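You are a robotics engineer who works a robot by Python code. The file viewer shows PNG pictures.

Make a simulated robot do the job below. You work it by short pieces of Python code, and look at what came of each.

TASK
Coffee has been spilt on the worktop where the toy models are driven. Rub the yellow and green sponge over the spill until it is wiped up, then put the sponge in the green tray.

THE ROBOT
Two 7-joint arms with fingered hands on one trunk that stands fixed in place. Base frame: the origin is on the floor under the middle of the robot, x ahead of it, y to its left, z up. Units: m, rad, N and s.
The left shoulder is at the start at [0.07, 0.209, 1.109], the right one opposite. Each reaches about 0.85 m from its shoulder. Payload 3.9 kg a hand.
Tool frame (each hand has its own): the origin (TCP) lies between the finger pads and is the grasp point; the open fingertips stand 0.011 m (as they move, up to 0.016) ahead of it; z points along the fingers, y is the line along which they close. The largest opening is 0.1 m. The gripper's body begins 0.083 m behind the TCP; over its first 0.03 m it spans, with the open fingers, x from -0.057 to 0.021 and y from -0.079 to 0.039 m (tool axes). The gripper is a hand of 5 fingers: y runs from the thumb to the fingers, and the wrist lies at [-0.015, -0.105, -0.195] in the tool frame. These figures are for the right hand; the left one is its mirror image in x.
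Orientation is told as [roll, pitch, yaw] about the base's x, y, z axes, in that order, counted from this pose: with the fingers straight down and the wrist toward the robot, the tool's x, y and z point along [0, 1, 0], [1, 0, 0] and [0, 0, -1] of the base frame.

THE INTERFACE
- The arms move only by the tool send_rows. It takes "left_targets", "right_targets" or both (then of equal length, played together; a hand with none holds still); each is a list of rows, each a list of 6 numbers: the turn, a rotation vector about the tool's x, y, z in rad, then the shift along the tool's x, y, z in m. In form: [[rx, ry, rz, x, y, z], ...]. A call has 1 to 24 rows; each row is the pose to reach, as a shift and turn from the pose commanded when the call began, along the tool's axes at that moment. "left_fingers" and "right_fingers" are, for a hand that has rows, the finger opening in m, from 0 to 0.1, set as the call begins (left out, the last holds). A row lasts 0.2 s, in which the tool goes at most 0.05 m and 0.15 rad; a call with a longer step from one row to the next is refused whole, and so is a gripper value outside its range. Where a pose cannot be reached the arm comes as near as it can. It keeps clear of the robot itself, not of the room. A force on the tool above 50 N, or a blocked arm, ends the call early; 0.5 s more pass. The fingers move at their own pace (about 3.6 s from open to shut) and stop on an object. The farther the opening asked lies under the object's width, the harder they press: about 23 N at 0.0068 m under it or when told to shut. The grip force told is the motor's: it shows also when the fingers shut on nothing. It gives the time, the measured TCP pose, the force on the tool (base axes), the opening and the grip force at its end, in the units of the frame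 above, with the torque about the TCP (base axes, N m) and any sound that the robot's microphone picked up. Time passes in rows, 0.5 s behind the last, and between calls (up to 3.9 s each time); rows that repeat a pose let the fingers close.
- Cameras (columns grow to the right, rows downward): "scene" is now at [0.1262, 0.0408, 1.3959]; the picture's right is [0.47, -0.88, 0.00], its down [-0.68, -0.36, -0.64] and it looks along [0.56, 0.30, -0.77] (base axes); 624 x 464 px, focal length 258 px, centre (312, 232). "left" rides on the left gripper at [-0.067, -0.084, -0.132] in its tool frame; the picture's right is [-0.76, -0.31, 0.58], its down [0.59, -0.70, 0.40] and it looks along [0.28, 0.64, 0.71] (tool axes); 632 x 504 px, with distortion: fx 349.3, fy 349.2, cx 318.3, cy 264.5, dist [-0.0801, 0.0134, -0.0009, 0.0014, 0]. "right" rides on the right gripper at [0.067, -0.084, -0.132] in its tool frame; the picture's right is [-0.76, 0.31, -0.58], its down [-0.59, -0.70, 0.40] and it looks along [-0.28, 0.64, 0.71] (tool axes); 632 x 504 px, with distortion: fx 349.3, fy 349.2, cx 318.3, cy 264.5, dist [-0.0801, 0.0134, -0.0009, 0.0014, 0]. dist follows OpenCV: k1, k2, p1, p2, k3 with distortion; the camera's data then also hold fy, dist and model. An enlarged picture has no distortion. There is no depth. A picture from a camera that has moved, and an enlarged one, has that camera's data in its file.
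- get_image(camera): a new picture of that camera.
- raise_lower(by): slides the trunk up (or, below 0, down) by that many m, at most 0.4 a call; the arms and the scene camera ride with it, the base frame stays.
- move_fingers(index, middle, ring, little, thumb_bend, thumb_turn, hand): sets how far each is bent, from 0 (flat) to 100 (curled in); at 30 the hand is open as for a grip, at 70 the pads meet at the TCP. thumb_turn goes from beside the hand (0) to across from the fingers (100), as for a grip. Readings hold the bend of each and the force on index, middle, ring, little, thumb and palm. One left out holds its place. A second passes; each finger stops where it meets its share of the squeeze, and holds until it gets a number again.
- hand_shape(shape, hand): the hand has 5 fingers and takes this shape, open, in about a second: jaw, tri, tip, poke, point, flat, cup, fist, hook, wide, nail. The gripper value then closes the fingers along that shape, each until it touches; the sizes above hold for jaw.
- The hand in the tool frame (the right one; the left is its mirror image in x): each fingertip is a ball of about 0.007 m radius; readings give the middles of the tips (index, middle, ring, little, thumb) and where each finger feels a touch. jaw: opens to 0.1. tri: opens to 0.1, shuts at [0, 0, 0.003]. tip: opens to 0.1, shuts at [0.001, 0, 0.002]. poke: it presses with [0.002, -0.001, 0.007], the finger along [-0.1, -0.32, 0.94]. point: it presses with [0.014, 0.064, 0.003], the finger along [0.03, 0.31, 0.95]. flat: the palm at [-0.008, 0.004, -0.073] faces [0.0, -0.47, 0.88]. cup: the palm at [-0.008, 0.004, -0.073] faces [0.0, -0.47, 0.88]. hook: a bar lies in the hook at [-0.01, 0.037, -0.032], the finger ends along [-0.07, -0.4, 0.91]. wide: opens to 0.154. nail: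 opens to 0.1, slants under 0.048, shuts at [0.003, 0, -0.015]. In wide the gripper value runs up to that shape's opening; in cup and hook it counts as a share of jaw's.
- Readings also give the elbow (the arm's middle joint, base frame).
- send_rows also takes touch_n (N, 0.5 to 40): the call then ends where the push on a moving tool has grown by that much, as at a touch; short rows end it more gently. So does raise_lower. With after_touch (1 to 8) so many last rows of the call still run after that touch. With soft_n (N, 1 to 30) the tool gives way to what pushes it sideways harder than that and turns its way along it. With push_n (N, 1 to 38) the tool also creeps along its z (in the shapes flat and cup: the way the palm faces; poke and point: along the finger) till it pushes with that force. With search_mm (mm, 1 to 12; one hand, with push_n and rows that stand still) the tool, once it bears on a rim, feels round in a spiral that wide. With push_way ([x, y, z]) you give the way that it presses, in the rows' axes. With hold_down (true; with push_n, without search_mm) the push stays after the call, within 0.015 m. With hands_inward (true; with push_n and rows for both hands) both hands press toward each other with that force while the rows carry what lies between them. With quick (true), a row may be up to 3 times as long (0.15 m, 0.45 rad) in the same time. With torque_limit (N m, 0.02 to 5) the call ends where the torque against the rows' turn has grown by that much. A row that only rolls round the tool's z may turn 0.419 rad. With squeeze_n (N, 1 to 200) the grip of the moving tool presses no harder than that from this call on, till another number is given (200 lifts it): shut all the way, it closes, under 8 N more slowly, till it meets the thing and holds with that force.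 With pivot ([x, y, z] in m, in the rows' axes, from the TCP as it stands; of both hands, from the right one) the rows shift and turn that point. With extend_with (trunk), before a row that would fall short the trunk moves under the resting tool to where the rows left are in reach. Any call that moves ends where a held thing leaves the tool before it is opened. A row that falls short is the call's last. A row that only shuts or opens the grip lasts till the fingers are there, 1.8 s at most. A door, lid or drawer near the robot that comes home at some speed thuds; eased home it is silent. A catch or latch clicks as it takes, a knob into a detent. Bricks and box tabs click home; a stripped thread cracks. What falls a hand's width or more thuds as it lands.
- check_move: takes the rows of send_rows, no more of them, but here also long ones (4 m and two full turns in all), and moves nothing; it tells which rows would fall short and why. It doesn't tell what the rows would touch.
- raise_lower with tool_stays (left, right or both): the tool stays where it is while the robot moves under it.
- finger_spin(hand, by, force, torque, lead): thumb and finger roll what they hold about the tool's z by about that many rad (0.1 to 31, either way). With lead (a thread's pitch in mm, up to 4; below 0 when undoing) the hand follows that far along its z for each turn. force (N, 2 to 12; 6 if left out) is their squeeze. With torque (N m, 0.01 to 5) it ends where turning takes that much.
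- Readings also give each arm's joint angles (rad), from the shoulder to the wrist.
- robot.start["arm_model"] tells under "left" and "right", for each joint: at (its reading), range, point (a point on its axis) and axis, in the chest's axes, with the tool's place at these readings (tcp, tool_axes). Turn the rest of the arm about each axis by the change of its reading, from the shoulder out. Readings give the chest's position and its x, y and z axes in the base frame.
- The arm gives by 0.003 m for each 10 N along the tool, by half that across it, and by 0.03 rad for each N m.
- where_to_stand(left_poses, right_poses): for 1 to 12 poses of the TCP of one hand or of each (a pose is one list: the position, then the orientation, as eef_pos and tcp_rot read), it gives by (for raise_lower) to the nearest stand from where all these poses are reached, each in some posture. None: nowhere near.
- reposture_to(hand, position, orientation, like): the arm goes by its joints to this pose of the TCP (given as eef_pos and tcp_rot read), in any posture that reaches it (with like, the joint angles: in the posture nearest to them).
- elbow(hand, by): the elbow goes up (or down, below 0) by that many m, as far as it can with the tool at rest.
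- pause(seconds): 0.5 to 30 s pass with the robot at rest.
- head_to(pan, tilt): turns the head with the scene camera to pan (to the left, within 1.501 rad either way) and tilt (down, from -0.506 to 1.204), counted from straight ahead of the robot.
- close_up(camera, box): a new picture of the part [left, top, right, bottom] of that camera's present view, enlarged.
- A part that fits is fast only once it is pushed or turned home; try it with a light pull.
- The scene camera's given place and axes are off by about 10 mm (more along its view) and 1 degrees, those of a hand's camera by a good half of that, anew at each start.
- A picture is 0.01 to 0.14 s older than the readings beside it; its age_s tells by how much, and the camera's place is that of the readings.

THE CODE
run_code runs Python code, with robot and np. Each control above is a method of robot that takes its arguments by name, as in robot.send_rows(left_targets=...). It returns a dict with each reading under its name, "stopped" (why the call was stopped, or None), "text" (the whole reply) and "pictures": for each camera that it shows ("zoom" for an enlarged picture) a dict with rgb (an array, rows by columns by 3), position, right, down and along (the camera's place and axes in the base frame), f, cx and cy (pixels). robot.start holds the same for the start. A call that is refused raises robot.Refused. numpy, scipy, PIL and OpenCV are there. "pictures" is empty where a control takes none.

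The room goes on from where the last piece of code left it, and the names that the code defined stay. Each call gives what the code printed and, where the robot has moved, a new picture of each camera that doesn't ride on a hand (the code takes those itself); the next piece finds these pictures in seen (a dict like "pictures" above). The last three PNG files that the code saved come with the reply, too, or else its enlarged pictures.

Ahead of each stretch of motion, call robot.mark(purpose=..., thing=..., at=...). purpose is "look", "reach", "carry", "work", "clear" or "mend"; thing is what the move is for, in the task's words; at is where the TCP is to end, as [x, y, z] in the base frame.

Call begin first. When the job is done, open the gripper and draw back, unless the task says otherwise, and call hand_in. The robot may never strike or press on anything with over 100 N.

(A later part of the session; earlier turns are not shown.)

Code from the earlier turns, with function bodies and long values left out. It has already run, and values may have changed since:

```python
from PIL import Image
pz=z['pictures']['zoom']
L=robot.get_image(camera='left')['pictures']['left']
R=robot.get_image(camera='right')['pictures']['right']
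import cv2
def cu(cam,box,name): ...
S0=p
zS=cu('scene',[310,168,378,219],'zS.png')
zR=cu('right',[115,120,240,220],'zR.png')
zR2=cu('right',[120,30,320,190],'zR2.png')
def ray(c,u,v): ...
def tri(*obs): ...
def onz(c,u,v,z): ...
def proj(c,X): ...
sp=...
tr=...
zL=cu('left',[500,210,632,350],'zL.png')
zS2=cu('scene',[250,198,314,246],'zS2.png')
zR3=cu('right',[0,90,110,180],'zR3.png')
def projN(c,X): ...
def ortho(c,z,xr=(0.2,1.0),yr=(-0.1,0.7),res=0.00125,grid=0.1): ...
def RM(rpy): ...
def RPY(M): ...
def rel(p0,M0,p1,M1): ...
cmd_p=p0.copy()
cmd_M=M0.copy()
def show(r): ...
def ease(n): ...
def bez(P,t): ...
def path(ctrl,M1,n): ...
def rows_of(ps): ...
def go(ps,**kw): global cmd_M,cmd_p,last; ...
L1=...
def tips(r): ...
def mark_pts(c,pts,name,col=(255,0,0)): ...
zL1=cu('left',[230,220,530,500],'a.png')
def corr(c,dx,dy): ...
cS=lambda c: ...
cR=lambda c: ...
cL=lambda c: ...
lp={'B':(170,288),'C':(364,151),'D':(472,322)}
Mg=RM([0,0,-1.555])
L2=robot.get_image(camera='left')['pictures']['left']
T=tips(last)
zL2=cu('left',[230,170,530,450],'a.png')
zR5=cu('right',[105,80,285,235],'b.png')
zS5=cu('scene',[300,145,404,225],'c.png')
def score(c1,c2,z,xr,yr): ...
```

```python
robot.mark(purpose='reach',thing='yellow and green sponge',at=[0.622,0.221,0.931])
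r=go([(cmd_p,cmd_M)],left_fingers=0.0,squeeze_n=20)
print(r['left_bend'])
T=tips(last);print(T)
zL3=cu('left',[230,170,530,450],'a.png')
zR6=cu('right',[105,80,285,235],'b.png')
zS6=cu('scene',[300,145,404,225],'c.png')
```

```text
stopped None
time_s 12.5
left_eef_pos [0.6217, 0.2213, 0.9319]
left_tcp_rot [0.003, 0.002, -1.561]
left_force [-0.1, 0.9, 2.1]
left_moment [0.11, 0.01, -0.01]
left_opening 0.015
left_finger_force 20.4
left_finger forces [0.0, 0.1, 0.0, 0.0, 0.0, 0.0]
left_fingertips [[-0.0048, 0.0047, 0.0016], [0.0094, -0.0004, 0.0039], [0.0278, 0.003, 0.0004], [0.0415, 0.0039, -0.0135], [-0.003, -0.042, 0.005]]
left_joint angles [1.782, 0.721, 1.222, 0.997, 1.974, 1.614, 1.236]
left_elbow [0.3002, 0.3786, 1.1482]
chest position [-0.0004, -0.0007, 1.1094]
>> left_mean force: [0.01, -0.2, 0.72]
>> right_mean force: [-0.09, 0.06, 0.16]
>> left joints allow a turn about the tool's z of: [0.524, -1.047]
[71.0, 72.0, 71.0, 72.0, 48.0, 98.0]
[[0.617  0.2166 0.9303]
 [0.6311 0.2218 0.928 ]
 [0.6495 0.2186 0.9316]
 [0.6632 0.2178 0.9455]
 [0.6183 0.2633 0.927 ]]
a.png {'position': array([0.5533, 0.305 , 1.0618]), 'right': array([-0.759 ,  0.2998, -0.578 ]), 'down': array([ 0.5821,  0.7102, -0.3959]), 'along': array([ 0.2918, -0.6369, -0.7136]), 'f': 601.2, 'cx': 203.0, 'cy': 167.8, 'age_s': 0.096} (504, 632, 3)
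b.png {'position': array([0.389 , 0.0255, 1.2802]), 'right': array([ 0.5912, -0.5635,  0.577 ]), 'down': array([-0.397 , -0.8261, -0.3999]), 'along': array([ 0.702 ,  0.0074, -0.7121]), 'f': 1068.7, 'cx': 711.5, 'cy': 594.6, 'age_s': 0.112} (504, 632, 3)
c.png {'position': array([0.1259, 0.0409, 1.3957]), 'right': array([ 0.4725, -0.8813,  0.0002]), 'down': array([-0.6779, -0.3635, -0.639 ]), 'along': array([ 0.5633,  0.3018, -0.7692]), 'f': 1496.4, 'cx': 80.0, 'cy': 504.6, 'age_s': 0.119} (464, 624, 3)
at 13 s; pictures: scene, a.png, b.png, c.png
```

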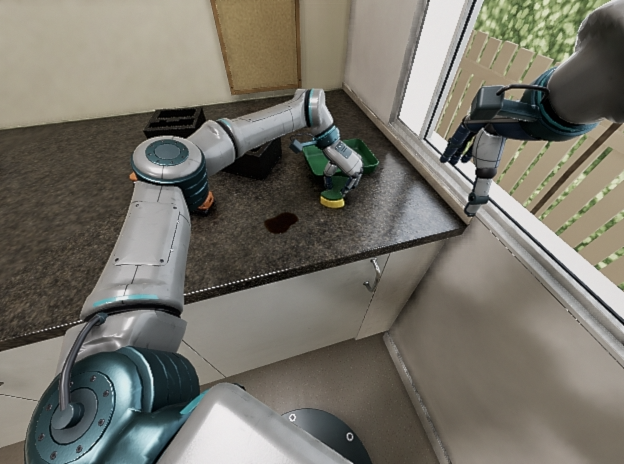

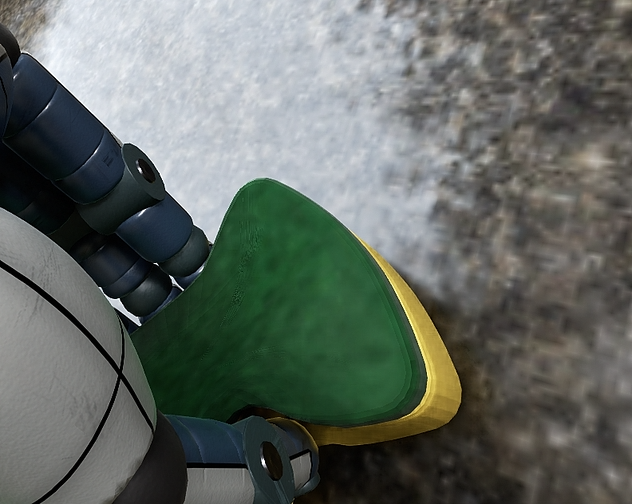

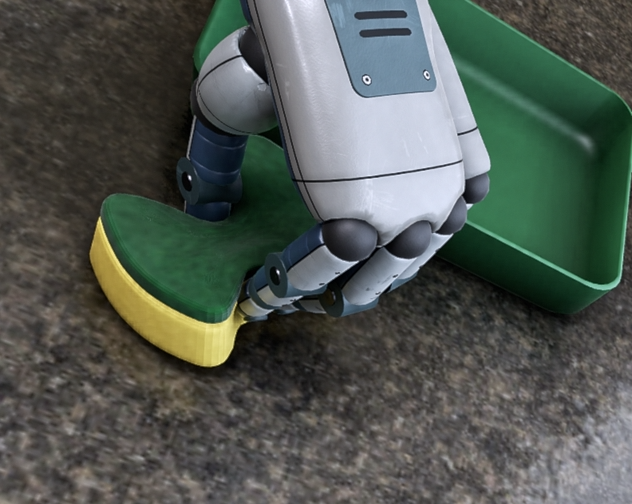

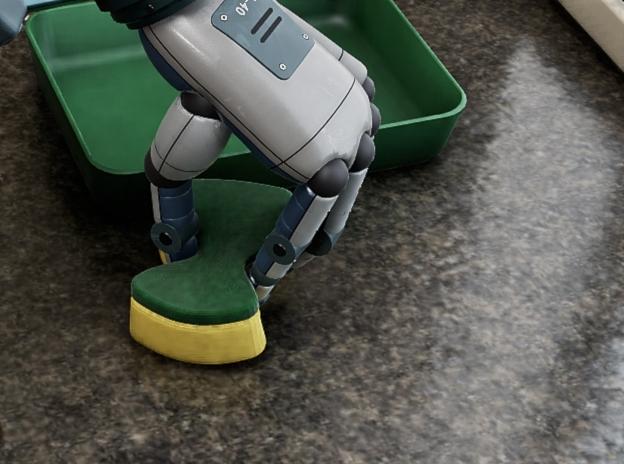

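```python
ZT=0.908
outS=[(138,245),(160,210),(240,185),(300,150),(360,138),(430,158),(474,205),(450,243),(400,270),(360,322),(290,347),(220,343),(165,305)]
PS=np.array([onz(cS(zS2),*q,ZT) for q in outS]);print(PS[:,:2].T)
outL=[(294,345),(335,255),(345,190),(410,135),(510,116),(590,135),(620,180),(620,260),(580,405),(490,431),(380,408)]
PL=np.array([onz(cL(zL),*q,ZT) for q in outL]);print(PL[:,:2].T)
outR=[(0,147),(130,175),(240,245),(271,320),(220,379),(80,368)]
PR=np.array([onz(cR(zR3),*q,ZT) for q in outR]);print(PR[:,:2].T)
for k,(a,b,c) in tr.items():
    o=[(cS(pz),*a),(cR(zR2),*b)]+([(cL(L),*c)] if c else [])
    print(k,tri(*o))
```

```text
[[0.4509 0.4639 0.4815 0.5001 0.5116 0.5142 0.5049 0.4902 0.4759 0.456
  0.4405 0.4332 0.4371]
 [0.3605 0.3626 0.349  0.3419 0.33   0.3093 0.29   0.2887 0.2953 0.2951
  0.3063 0.3227 0.3423]]
[[0.4579 0.4816 0.5001 0.5123 0.5114 0.5011 0.4873 0.4666 0.4322 0.4285
  0.4377]
 [0.3554 0.3398 0.3326 0.3144 0.2931 0.2801 0.2787 0.2855 0.3038 0.322
  0.3417]]
[[0.4891 0.5064 0.5167 0.5134 0.4988 0.4789]
 [0.3469 0.3383 0.3191 0.3003 0.2882 0.2949]]
farL (array([0.7361, 0.4052, 0.9533]), [0.003, 0.0023, 0.0031])
farR (array([0.8852, 0.2772, 0.9426]), [0.0003, 0.0003])
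nearR (array([0.7884, 0.1807, 0.9398]), [0.0009, 0.0009])
nearL (array([0.6358, 0.3081, 0.9554]), [0.0029, 0.0039, 0.0013])
at 13 s; pictures: none, as the robot has not moved
```

```python
robot.mark(purpose='carry',thing='yellow and green sponge',at=[0.467,0.24,0.94])
ps=path([[0.615,0.219,0.985],[0.475,0.238,0.985],[0.467,0.24,0.942]],Mg,13)
c=robot.check_move(left_targets=rows_of(ps));print(c['text'])
r=go(ps,left_fingers=0.034)
print(r['left_bend'])
T=tips(last);print(T)
zL3=cu('left',[230,170,560,500],'a.png')
zR6=cu('right',[0,80,200,250],'b.png')
zS6=cu('scene',[240,160,370,260],'c.png')
```

```text
every row is in reach
left fingertips at the last pose, as now bent (base frame): [[0.461, 0.241, 0.942], [0.477, 0.242, 0.937], [0.495, 0.238, 0.939], [0.51, 0.239, 0.954], [0.462, 0.273, 0.937]]
stopped None
time_s 15.8
left_eef_pos [0.4663, 0.239, 0.9412]
left_tcp_rot [0.003, 0.002, -1.553]
left_force [0.8, -0.1, -0.4]
left_moment [-0.02, 0.03, -0.01]
left_opening 0.0331
left_finger_force 1.0
left_finger forces [0.1, 0.1, 0.1, 0.0, 0.1, 0.0]
left_fingertips [[-0.0051, 0.0275, 0.0045], [0.0112, 0.0241, 0.0038], [0.0275, 0.0212, 0.0001], [0.0416, 0.0203, -0.0115], [0.0003, -0.0283, 0.0039]]
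left_joint angles [1.998, 1.3, 1.161, 1.819, 1.833, 1.484, 1.548]
left_elbow [0.1692, 0.4778, 1.1407]
chest position [-0.0, -0.0009, 1.1094]
>> left joints allow a turn about the tool's z of: [5.061, -0.873]
[53.0, 56.0, 59.0, 62.0, 56.0, 100.0]
[[0.4617 0.2114 0.9366]
 [0.4779 0.2151 0.9374]
 [0.4942 0.2183 0.9411]
 [0.5082 0.2194 0.9528]
 [0.4661 0.2673 0.9374]]
a.png {'position': array([0.3998, 0.3231, 1.0721]), 'right': array([-0.7625,  0.2934, -0.5766]), 'down': array([ 0.5755,  0.7148, -0.3973]), 'along': array([ 0.2956, -0.6348, -0.7139]), 'f': 500.5, 'cx': 196.4, 'cy': 140.7, 'age_s': 0.106} (504, 632, 3)
b.png {'position': array([0.3893, 0.0255, 1.2802]), 'right': array([ 0.5912, -0.5635,  0.5769]), 'down': array([-0.3971, -0.8261, -0.3999]), 'along': array([ 0.7019,  0.0074, -0.7122]), 'f': 944.6, 'cx': 948.6, 'cy': 543.7, 'age_s': 0.089} (504, 632, 3)
c.png {'position': array([0.1262, 0.0408, 1.3957]), 'right': array([ 0.4725, -0.8813,  0.    ]), 'down': array([-0.678 , -0.3635, -0.6389]), 'along': array([ 0.5631,  0.3019, -0.7693]), 'f': 1197.1, 'cx': 344.5, 'cy': 334.1, 'age_s': 0.096} (464, 624, 3)
at 16 s; pictures: scene, a.png, b.png, c.png
```

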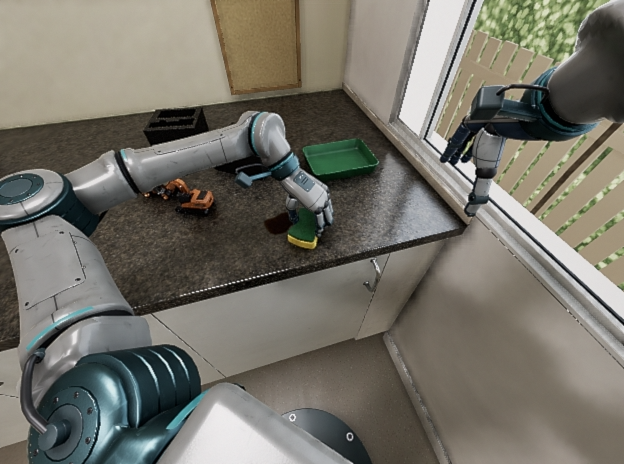

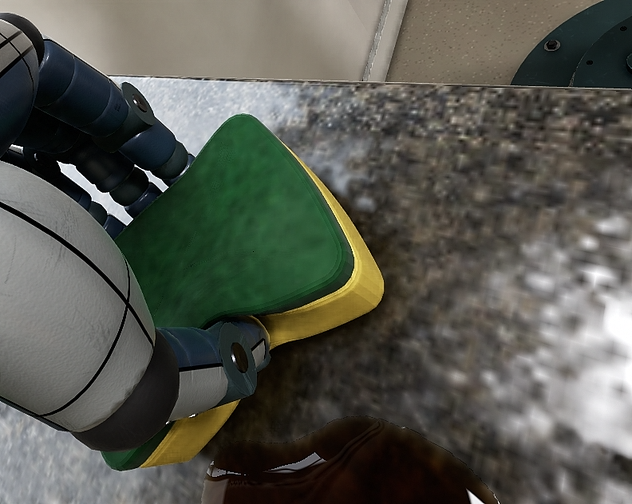

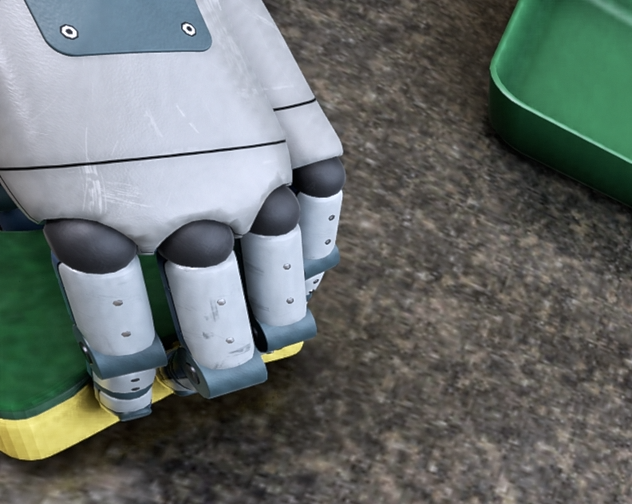

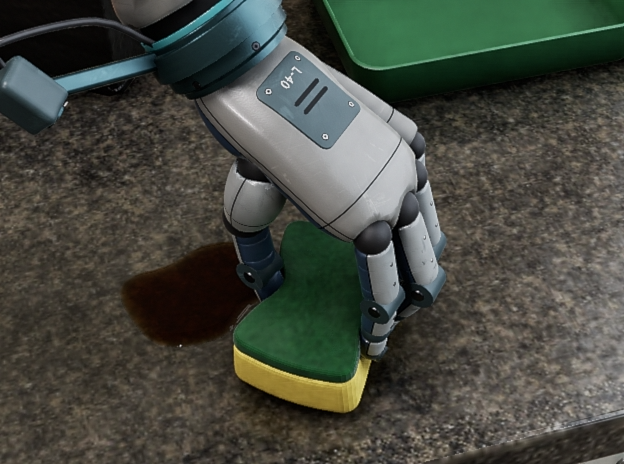

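```python
robot.mark(purpose='work',thing='sponge on the coffee spill',at=[0.467,0.243,0.925])
ps=[(cmd_p+np.array([0,0.003,-0.018])*t,cmd_M) for t in np.arange(1,7)/6]
r=go(ps,left_fingers=0.027,touch_n=4)
print(r['left_bend'])
T=tips(last);print(T)
zL3=cu('left',[230,170,560,500],'a.png')
zR6=cu('right',[0,110,200,280],'b.png')
zS6=cu('scene',[240,160,370,260],'c.png')
```

```text
stopped stopped in row 6 (left hand): the force on the tool changed by as much as was asked; the commanded pose now lies on the row's line, as far along as the tool got
time_s 17.6
left_eef_pos [0.4664, 0.2411, 0.9304]
left_tcp_rot [0.003, 0.0, -1.553]
left_force [-0.1, -0.8, 2.6]
left_moment [0.0, 0.06, 0.01]
left_opening 0.0288
left_finger_force 4.7
left_finger forces [0.0, 0.1, 0.0, 0.0, 0.0, 0.0]
left_fingertips [[-0.0054, 0.0259, 0.0042], [0.0107, 0.022, 0.0035], [0.0282, 0.0209, 0.0013], [0.0426, 0.0184, -0.0111], [-0.003, -0.0234, 0.004]]
left_joint angles [1.983, 1.304, 1.148, 1.82, 1.836, 1.463, 1.539]
left_elbow [0.1675, 0.4816, 1.1393]
chest position [-0.0002, -0.0012, 1.1093]
>> left joints allow a turn about the tool's z of: [5.061, -0.873]
>> stopped in row 6 (left hand): the force on the tool changed by as much as was asked; the commanded pose now lies on the row's line, as far along as the tool got
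[56.0, 58.0, 60.0, 63.0, 60.0, 100.0]
[[0.4615 0.2151 0.9262]
 [0.4775 0.2193 0.9269]
 [0.495  0.2207 0.9292]
 [0.5093 0.2235 0.9416]
 [0.463  0.2644 0.9264]]
a.png {'position': array([0.398 , 0.3251, 1.0614]), 'right': array([-0.7615,  0.2927, -0.5782]), 'down': array([ 0.5762,  0.7143, -0.3973]), 'along': array([ 0.2967, -0.6358, -0.7126]), 'f': 500.5, 'cx': 196.4, 'cy': 140.7, 'age_s': 0.109} (504, 632, 3)
b.png {'position': array([0.389 , 0.0251, 1.2802]), 'right': array([ 0.5912, -0.5637,  0.5768]), 'down': array([-0.397 , -0.826 , -0.4003]), 'along': array([ 0.702 ,  0.0077, -0.7121]), 'f': 955.2, 'cx': 952.9, 'cy': 457.9, 'age_s': 0.092} (504, 632, 3)
c.png {'position': array([0.1258, 0.0405, 1.3957]), 'right': array([ 0.4725, -0.8813, -0.0001]), 'down': array([-0.6778, -0.3633, -0.6392]), 'along': array([ 0.5633,  0.3021, -0.7691]), 'f': 1197.1, 'cx': 344.5, 'cy': 334.1, 'age_s': 0.099} (464, 624, 3)
at 18 s; pictures: scene, a.png, b.png, c.png
```

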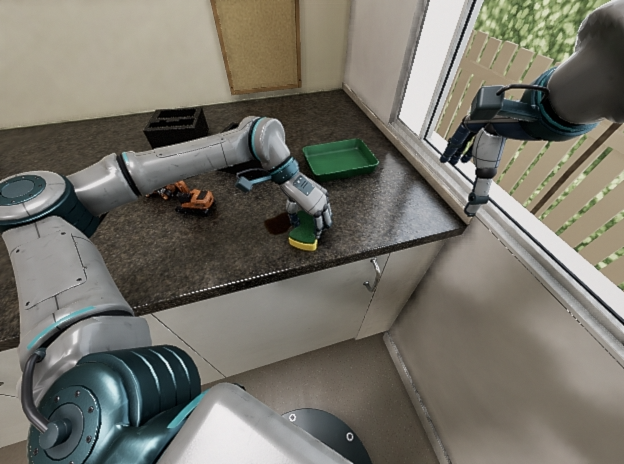

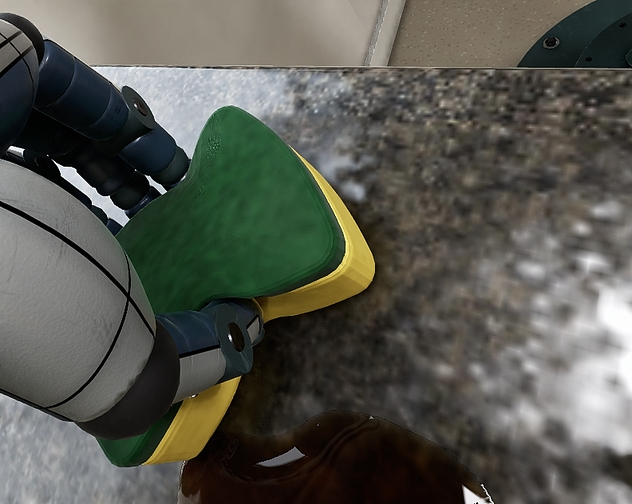

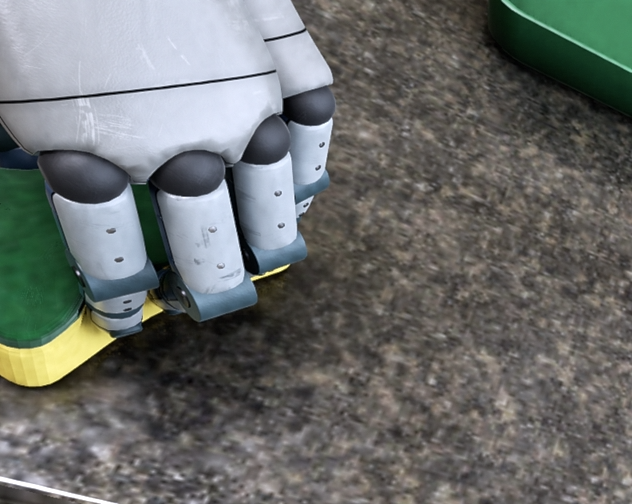

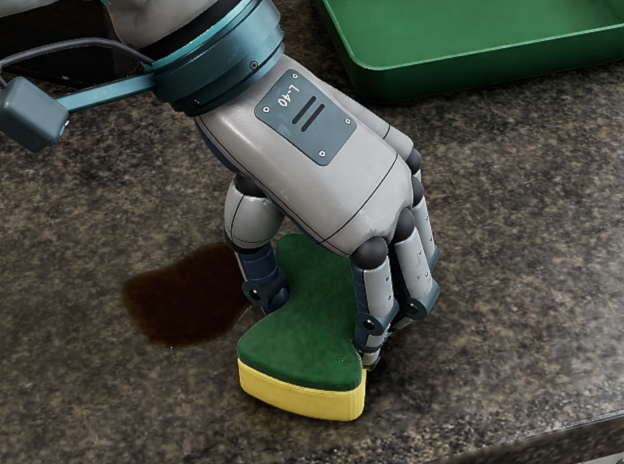

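```python
robot.mark(purpose='work',thing='rub the sponge over the coffee spill',at=[0.467,0.243,0.928])
a=cmd_p.copy()
ps=[(a+np.array([0,0.142*(1-np.cos(2*np.pi*t))/2,0]),cmd_M) for t in np.arange(1,25)/24]
c=robot.check_move(left_targets=rows_of(ps));print(c['text'])
r=go(ps,push_n=5)
T=tips(last);print(T)
L4=robot.get_image(camera='left')['pictures']['left'];Image.fromarray(L4['rgb']).save('a.png')
zR6=cu('right',[0,110,200,280],'b.png')
zS6=cu('scene',[220,160,350,260],'c.png')
```

```text
every row is in reach
left fingertips at the last pose, as now bent (base frame): [[0.461, 0.217, 0.926], [0.478, 0.22, 0.926], [0.495, 0.222, 0.929], [0.51, 0.224, 0.941], [0.463, 0.265, 0.926]]
stopped None
time_s 22.9
left_eef_pos [0.4679, 0.2443, 0.9281]
left_tcp_rot [0.004, 0.004, -1.552]
left_force [-0.4, 2.6, 5.2]
left_moment [0.06, -0.01, 0.0]
left_opening 0.0259
left_finger_force 1.0
left_finger forces [0.0, 0.0, 0.0, 0.1, 0.1, 0.0]
left_fingertips [[-0.0066, 0.0243, 0.0038], [0.0126, 0.0205, 0.0042], [0.0284, 0.0188, 0.0012], [0.0426, 0.0184, -0.0111], [-0.0019, -0.0282, 0.0047]]
left_joint angles [2.009, 1.3, 1.11, 1.815, 1.847, 1.449, 1.534]
left_elbow [0.1711, 0.478, 1.1415]
chest position [-0.0012, 0.0004, 1.109]
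>> left joints allow a turn about the tool's z of: [5.061, -0.873]
[[0.4618 0.2199 0.9242]
 [0.4809 0.2241 0.9239]
 [0.4967 0.226  0.9269]
 [0.5108 0.2267 0.9393]
 [0.4655 0.2725 0.9235]]
b.png {'position': array([0.388 , 0.0253, 1.2805]), 'right': array([ 0.5913, -0.5637,  0.5768]), 'down': array([-0.3978, -0.8259, -0.3995]), 'along': array([ 0.7016,  0.0068, -0.7125]), 'f': 955.2, 'cx': 952.9, 'cy': 457.9, 'age_s': 0.114} (504, 632, 3)
c.png {'position': array([0.1254, 0.0411, 1.3958]), 'right': array([ 0.4725, -0.8813,  0.0004]), 'down': array([-0.6776, -0.3636, -0.6392]), 'along': array([ 0.5635,  0.3017, -0.769 ]), 'f': 1197.1, 'cx': 437.3, 'cy': 334.1, 'age_s': 0.121} (464, 624, 3)
at 23 s; pictures: scene, a.png, b.png, c.png
```

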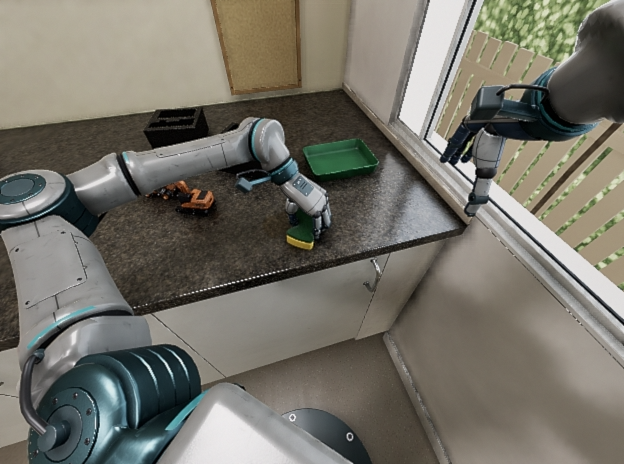

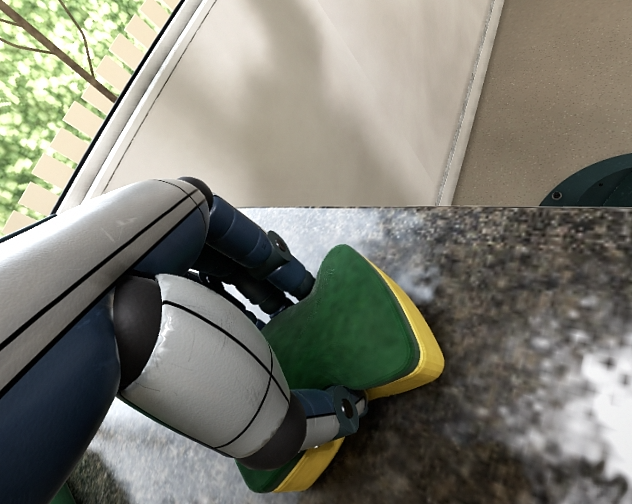

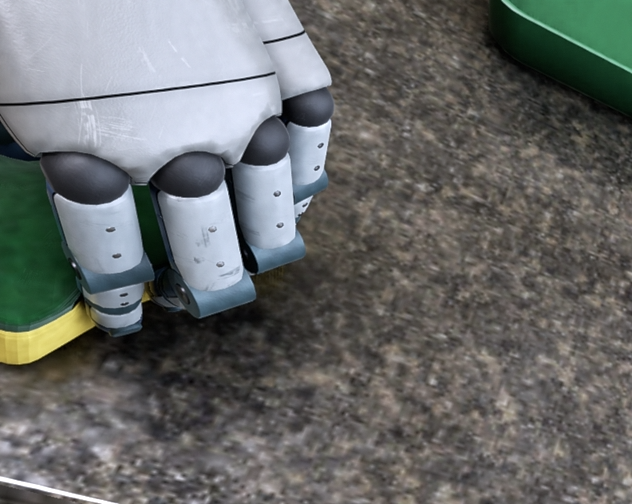

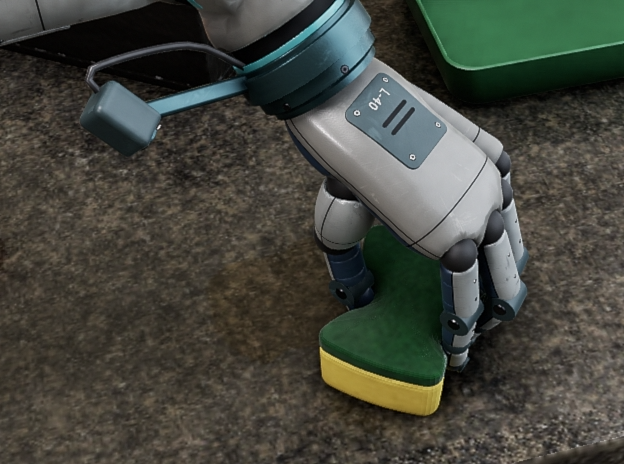

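```python
def avgzoom(cam,box,n=4):
    qs=[robot.close_up(camera=cam,box=box)['pictures']['zoom'] for _ in range(n)]
    q=dict(qs[0]);q['rgb']=np.mean([x['rgb'] for x in qs],0).astype('f4');return q
def tint(c,xr=(0.36,0.60),yr=(0.16,0.48),res=0.0005,lo=0.0,hi=0.25):
    o=ortho(c,ZT,xr,yr,res,0).astype('f4')
    b=cv2.GaussianBlur(o,(0,0),5)
    t=(b[...,0]-b[...,2])/(b.sum(-1)+1)
    im=cv2.applyColorMap(np.clip((t-lo)/(hi-lo)*255,0,255).astype('u1'),cv2.COLORMAP_JET)[...,::-1].copy()
    o=np.clip(o*1.6,0,255).astype('u1')
    for I in (im,o):
        for x in np.arange(0.35,xr[1],0.05):
            rr=int((xr[1]-x)/res);cv2.line(I,(0,rr),(15,rr),(255,255,255),1);cv2.putText(I,'x%.2f'%x,(2,rr-2),0,0.4,(255,255,255),1)
        for y in np.arange(0.15,yr[1],0.05):
            cc=int((yr[1]-y)/res);cv2.line(I,(cc,0),(cc,15),(255,255,255),1);cv2.putText(I,'y%.2f'%y,(cc+2,12),0,0.4,(255,255,255),1)
    return t,np.hstack([o,im])
q1=avgzoom('scene',[220,170,340,260])
t1,im=tint(cS(q1));Image.fromarray(im).save('t.png')
q0=dict(S0);q0['rgb']=S0['rgb'].astype('f4')
t0,im=tint(cS(q0));Image.fromarray(im).save('t0.png')
```

```text
at 23 s; pictures: t.png, t0.png
```

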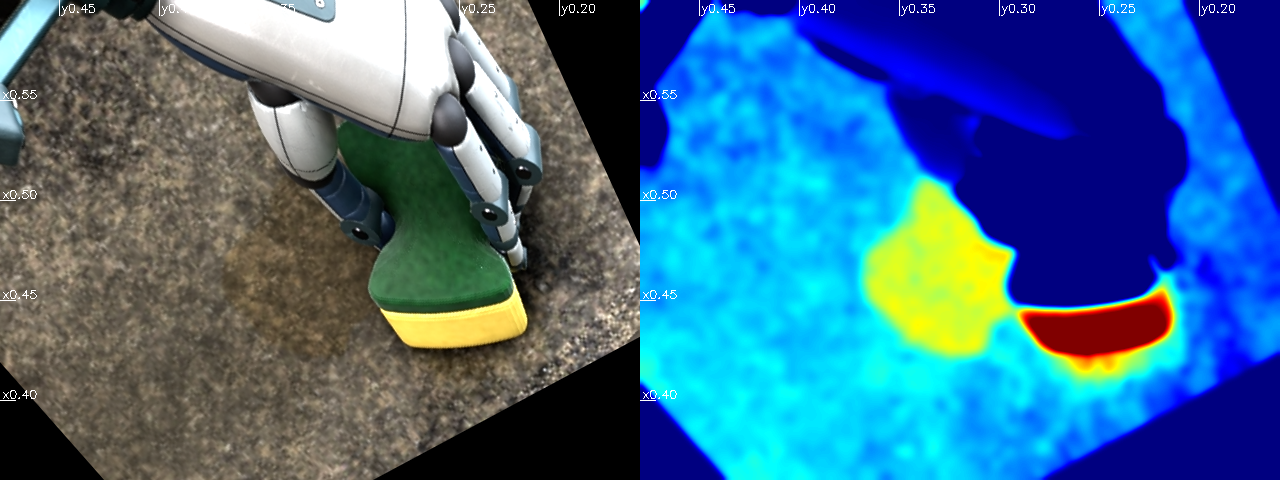

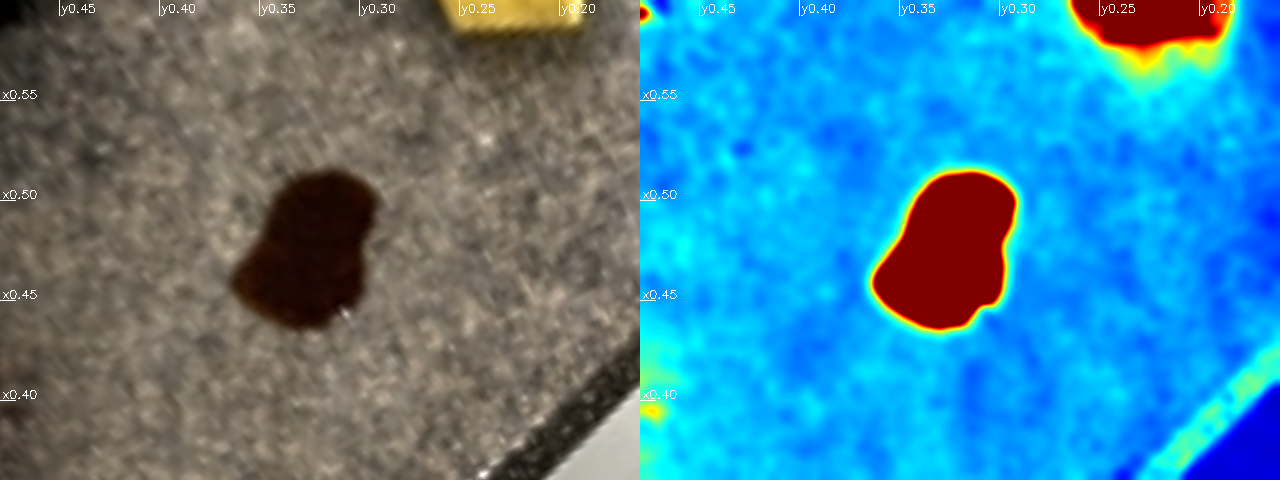

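```python
cmd_p=np.array([cmd_p[0],cmd_p[1],last['left_eef_pos'][2]-0.001])
robot.mark(purpose='work',thing='rub the sponge over the coffee spill',at=[0.467,0.243,0.928])
a=cmd_p.copy()
def oval(t,n=2,ax=0.014,ay=0.135): return np.array([-ax*np.sin(2*np.pi*n*t),ay*(1-np.cos(2*np.pi*n*t))/2,0])
ps=[(a+oval(t),cmd_M) for t in np.arange(1,25)/24]
r=go(ps,push_n=5.5)
T=tips(last);print(T)
L4=robot.get_image(camera='left')['pictures']['left'];Image.fromarray(L4['rgb']).save('a.png')
q2=avgzoom('scene',[220,170,340,260])
t2,im=tint(cS(q2));Image.fromarray(im).save('t.png')
```

```text
stopped None
time_s 28.2
left_eef_pos [0.4667, 0.243, 0.9273]
left_tcp_rot [0.005, 0.006, -1.551]
left_force [2.2, 2.8, 4.6]
left_moment [0.03, -0.01, 0.0]
left_opening 0.0264
left_finger_force 2.7
left_finger forces [0.0, 0.0, 0.0, 0.1, 0.0, 0.1]
left_fingertips [[-0.0063, 0.023, 0.0039], [0.0113, 0.0199, 0.0041], [0.0284, 0.0188, 0.0012], [0.0426, 0.0184, -0.0111], [-0.0007, -0.0246, 0.0035]]
left_joint angles [2.053, 1.293, 1.061, 1.817, 1.862, 1.435, 1.531]
left_elbow [0.1694, 0.4803, 1.1419]
chest position [-0.0009, 0.0004, 1.109]
>> left joints allow a turn about the tool's z of: [5.061, -0.873]
[[0.4609 0.2199 0.9232]
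 [0.4784 0.2234 0.9231]
 [0.4955 0.2248 0.9261]
 [0.5096 0.2254 0.9385]
 [0.4655 0.2676 0.9239]]
at 28 s; pictures: scene, a.png, t.png
```

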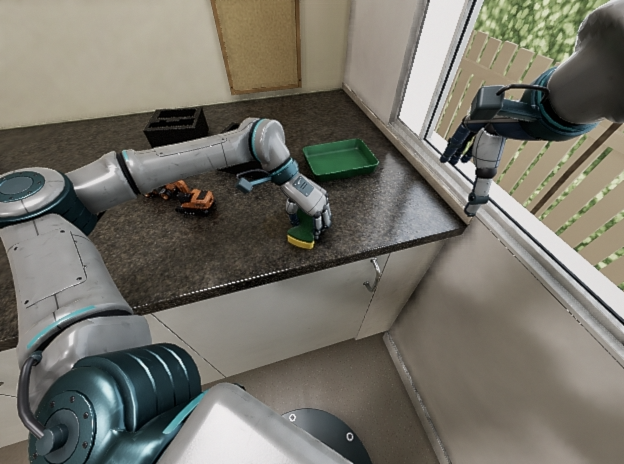

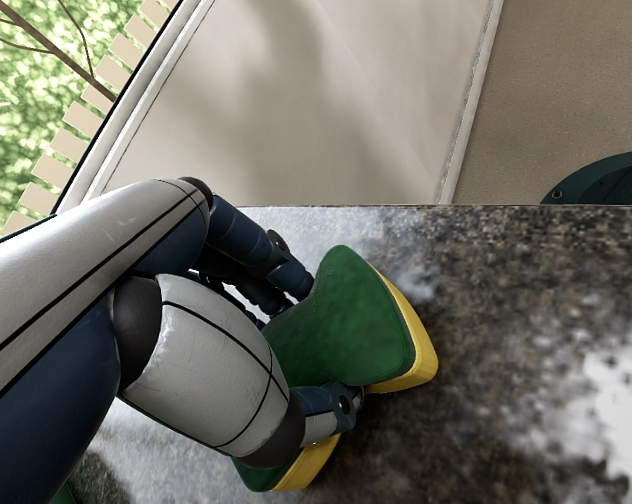

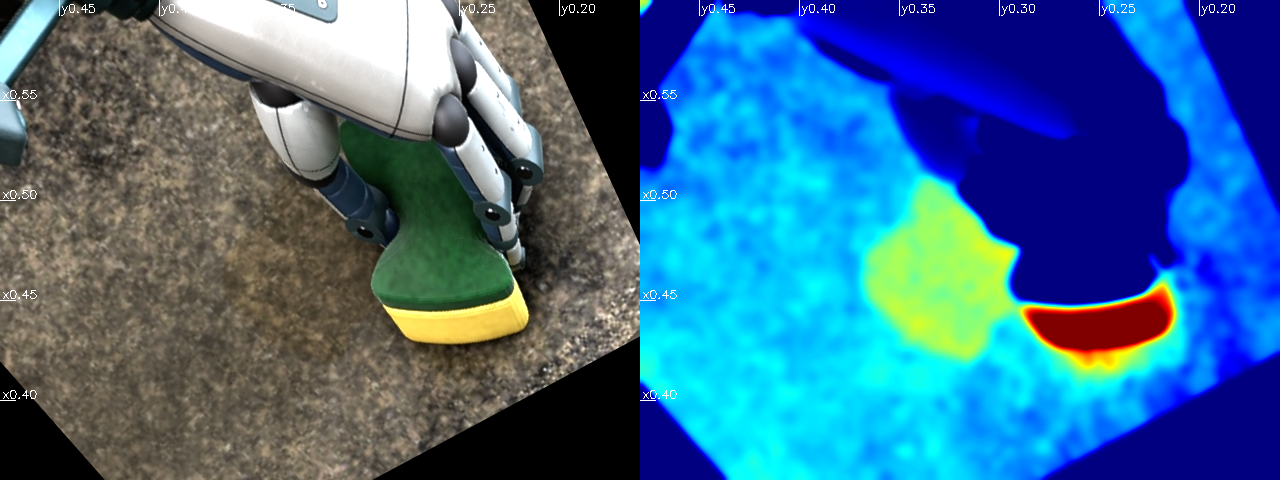

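```python
def val(t,x,y,h=0.008):
    r0=int((0.60-x)/0.0005);c0=int((0.48-y)/0.0005);k=int(h/0.0005)
    return float(t[r0-k:r0+k,c0-k:c0+k].mean())
pts=[(0.46,0.35),(0.44,0.325),(0.465,0.32),(0.49,0.333),(0.46,0.39),(0.405,0.32),(0.5,0.37)]
for t in (t0,t1,t2): print(np.array([val(t,*q) for q in pts]))
zz=cu('scene',[250,195,314,243],'c.png')
zz=cu('left',[330,360,510,504],'a.png')
```

```text
[0.6052 0.4596 0.6271 0.5777 0.0761 0.0655 0.0704]
[0.1451 0.1473 0.1518 0.1469 0.0876 0.0812 0.0772]
[0.1312 0.1316 0.1335 0.13   0.0881 0.0816 0.0769]
c.png {'position': array([0.1258, 0.041 , 1.3958]), 'right': array([ 0.4725, -0.8813,  0.0003]), 'down': array([-0.6778, -0.3636, -0.6391]), 'along': array([ 0.5633,  0.3017, -0.7692]), 'f': 2494.0, 'cx': 602.0, 'cy': 357.7, 'age_s': 0.109} (464, 624, 3)
a.png {'position': array([0.3987, 0.3272, 1.0583]), 'right': array([-0.7595,  0.2953, -0.5795]), 'down': array([ 0.5776,  0.716 , -0.392 ]), 'along': array([ 0.2991, -0.6326, -0.7144]), 'f': 1109.8, 'cx': -25.7, 'cy': -305.6, 'age_s': 0.119} (504, 632, 3)
at 28 s; pictures: c.png, a.png
```

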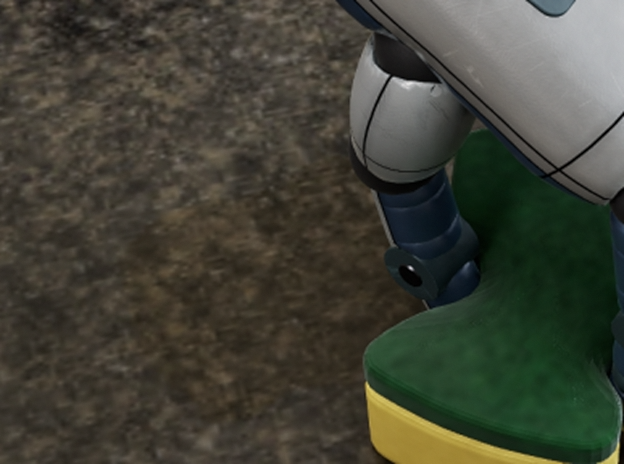

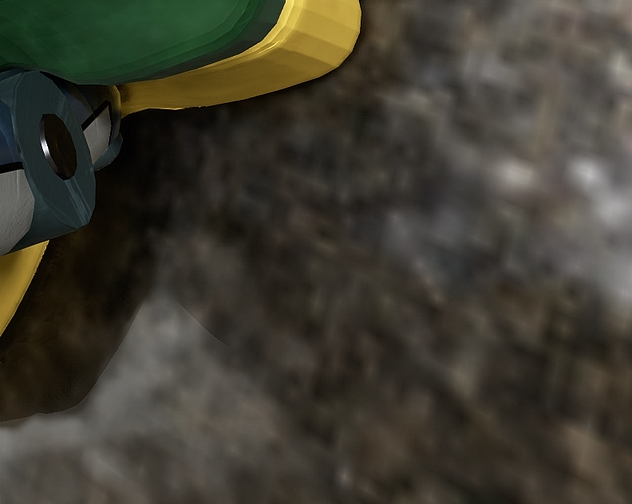

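```python
def scrub(xy,push):
    global cmd_p
    ps=[(np.array([x,y,cmd_p[2]]),cmd_M) for x,y in xy]
    st=np.linalg.norm(np.diff(np.array([cmd_p]+[q for q,_ in ps]),axis=0),axis=1);assert st.max()<0.05,st
    r=robot.send_rows(left_targets=rows_of(ps),push_n=push)
    cmd_p=np.array([xy[-1][0],xy[-1][1],r['left_eef_pos'][2]-0.0003*r['left_force'][2]]) if r['stopped'] is None else np.array(r['left_eef_pos'])
    print(r['stopped'],r['left_eef_pos'],r['left_force'],r['left_opening'],r['left_finger_force'],r['left_finger forces'],tips(r)[:,2],r['left_joint angles'])
    return r
robot.mark(purpose='work',thing='rub the sponge over the coffee spill',at=[0.467,0.243,0.926])
def loop(k,xc=0.464,yc=0.323,ax=0.010,ay=0.045): 
    th=2*np.pi*k/6; return (xc-ax*np.sin(th),yc-ay*np.cos(th))
seq=[(0.466,0.255)]+[loop(k) for k in range(0,43)]+[(0.466,0.253),(0.467,0.24)]
last=scrub(seq[:23],8)
if last['stopped'] is None and max(last['left_finger forces'])<1:
    last=scrub(seq[23:],8)
L4=robot.get_image(camera='left')['pictures']['left'];Image.fromarray(L4['rgb']).save('a.png')
q3=avgzoom('scene',[220,170,340,260])
t3,im=tint(cS(q3));Image.fromarray(im).save('t.png');print(np.array([val(t3,*q) for q in pts]))
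```

```text
None [0.4643, 0.3662, 0.9236] [-1.1, -2.1, 6.9] 0.0251 2.4 [0.1, 0.0, 0.0, 0.0, 0.0, 0.0] [0.9201 0.9194 0.9225 0.9347 0.92  ] [2.136, 1.405, 0.958, 1.566, 1.78, 1.726, 1.126]
None [0.4672, 0.2421, 0.9242] [0.3, 3.8, 9.2] 0.0256 1.8 [0.0, 0.0, 0.0, 0.1, 0.0, 0.0] [0.9203 0.9198 0.9229 0.9352 0.9207] [2.131, 1.272, 0.956, 1.815, 1.904, 1.4, 1.524]
[0.1077 0.1053 0.1069 0.1034 0.0886 0.0813 0.0771]
at 39 s; pictures: scene, a.png, t.png
```

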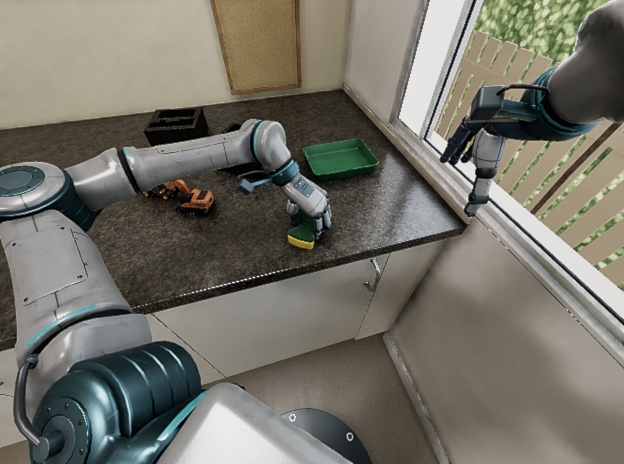

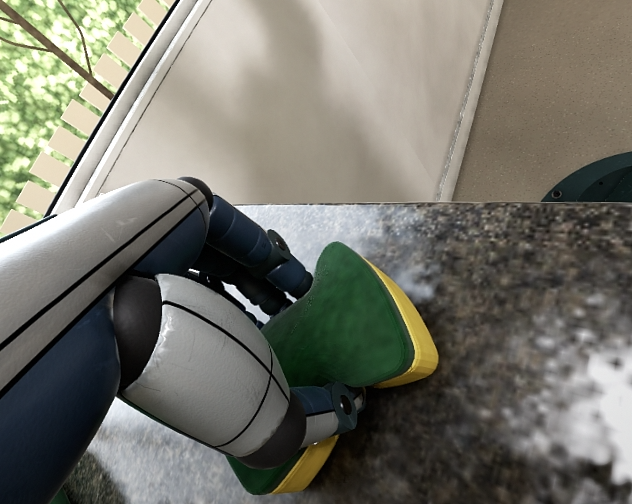

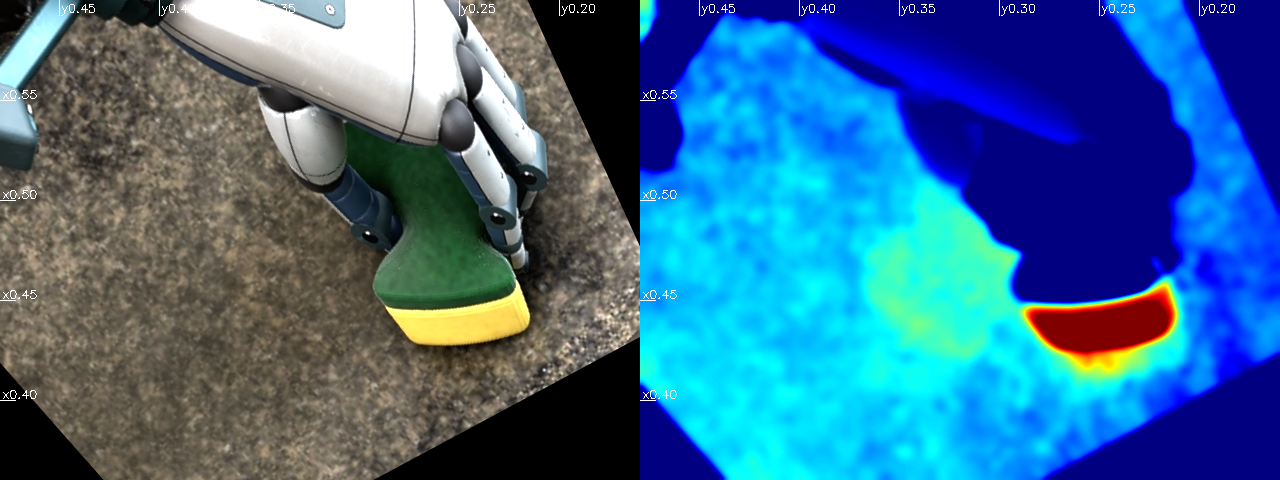

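```python
robot.mark(purpose='work',thing='rub the sponge over the coffee spill',at=[0.467,0.24,0.925])
seq=[(0.466,0.255)]+[loop(k,ay=0.042) for k in range(0,67)]+[(0.466,0.253),(0.467,0.24)]
for part in (seq[:23],seq[23:47],seq[47:]):
    last=scrub(part,8)
    if last['stopped'] is not None or max(last['left_finger forces'])>1: break
L4=robot.get_image(camera='left')['pictures']['left'];Image.fromarray(L4['rgb']).save('a.png')
q4=avgzoom('scene',[220,170,340,260])
t4,im=tint(cS(q4),lo=0.04,hi=0.14);Image.fromarray(im).save('t.png');print(np.array([val(t4,*q) for q in pts]))
```

```text
None [0.4632, 0.3622, 0.9231] [0.4, -2.9, 6.7] 0.0274 5.6 [0.1, 0.0, 0.1, 0.0, 0.0, 0.1] [0.9187 0.9193 0.9223 0.9345 0.9206] [2.213, 1.395, 0.867, 1.576, 1.806, 1.702, 1.133]
None [0.4636, 0.3626, 0.9232] [0.0, -1.8, 6.2] 0.0251 2.9 [0.0, 0.1, 0.0, 0.0, 0.0, 0.0] [0.9186 0.9194 0.9232 0.9346 0.92  ] [2.243, 1.388, 0.829, 1.573, 1.819, 1.696, 1.131]
None [0.4677, 0.2427, 0.922] [0.8, 3.5, 7.2] 0.0264 2.8 [0.0, 0.0, 0.0, 0.0, 0.0, 0.1] [0.9178 0.9178 0.9223 0.9334 0.9181] [2.215, 1.255, 0.855, 1.817, 1.946, 1.374, 1.513]
[0.0923 0.0919 0.0919 0.0886 0.089  0.0825 0.0772]
at 54 s; pictures: scene, a.png, t.png
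```

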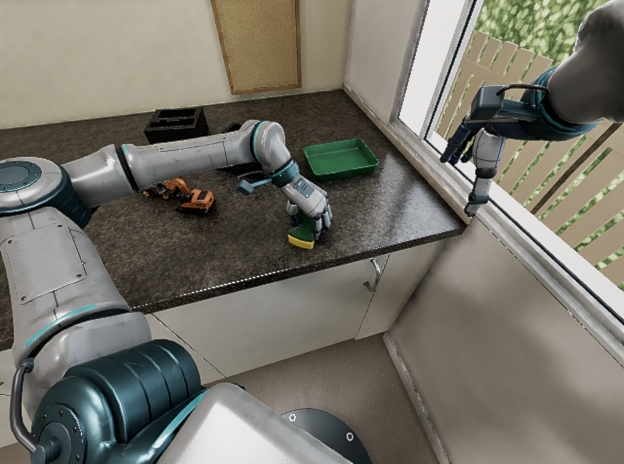

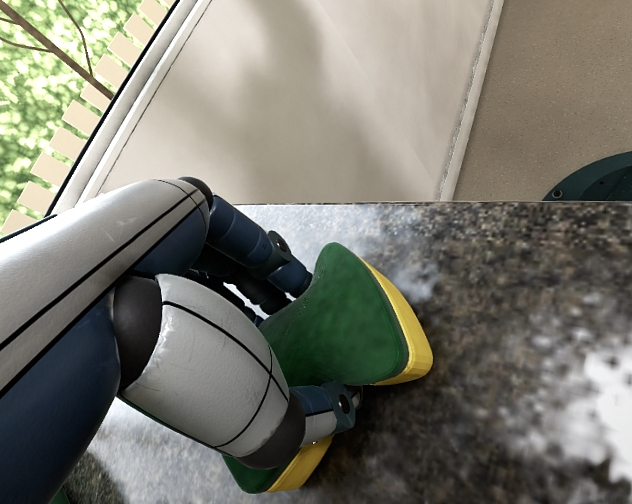

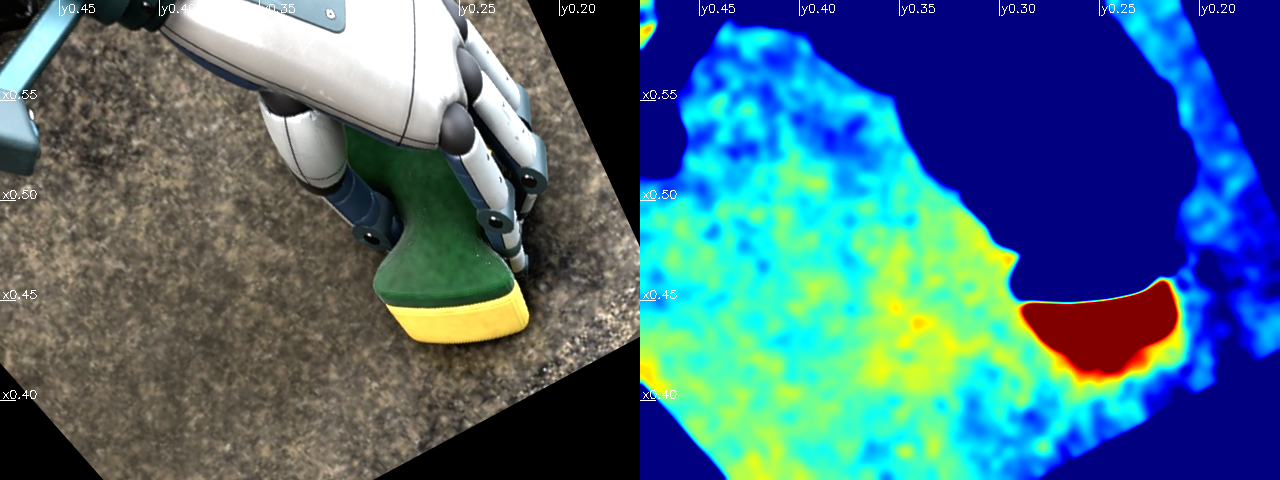

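```python
def cm(t,lo,hi): return cv2.applyColorMap(np.clip((t-lo)/(hi-lo)*255,0,255).astype('u1'),cv2.COLORMAP_JET)[...,::-1]
Image.fromarray(np.hstack([cm(t1-t4,-0.01,0.08),cm(t3-t4,-0.005,0.025)])).save('d.png')
zz=cu('scene',[250,195,314,243],'c.png')
zz=cu('right',[0,150,120,250],'b.png')
```

```text
c.png {'position': array([0.1252, 0.0414, 1.3958]), 'right': array([ 0.4725, -0.8813,  0.0007]), 'down': array([-0.6775, -0.3638, -0.6393]), 'along': array([ 0.5637,  0.3016, -0.769 ]), 'f': 2494.0, 'cx': 602.0, 'cy': 357.7, 'age_s': 0.12} (464, 624, 3)
b.png {'position': array([0.3878, 0.0256, 1.2807]), 'right': array([ 0.5912, -0.5634,  0.5772]), 'down': array([-0.3975, -0.8261, -0.3994]), 'along': array([ 0.7018,  0.0067, -0.7123]), 'f': 1574.7, 'cx': 1551.6, 'cy': 563.2, 'age_s': 0.113} (504, 632, 3)
at 54 s; pictures: d.png, c.png, b.png
```

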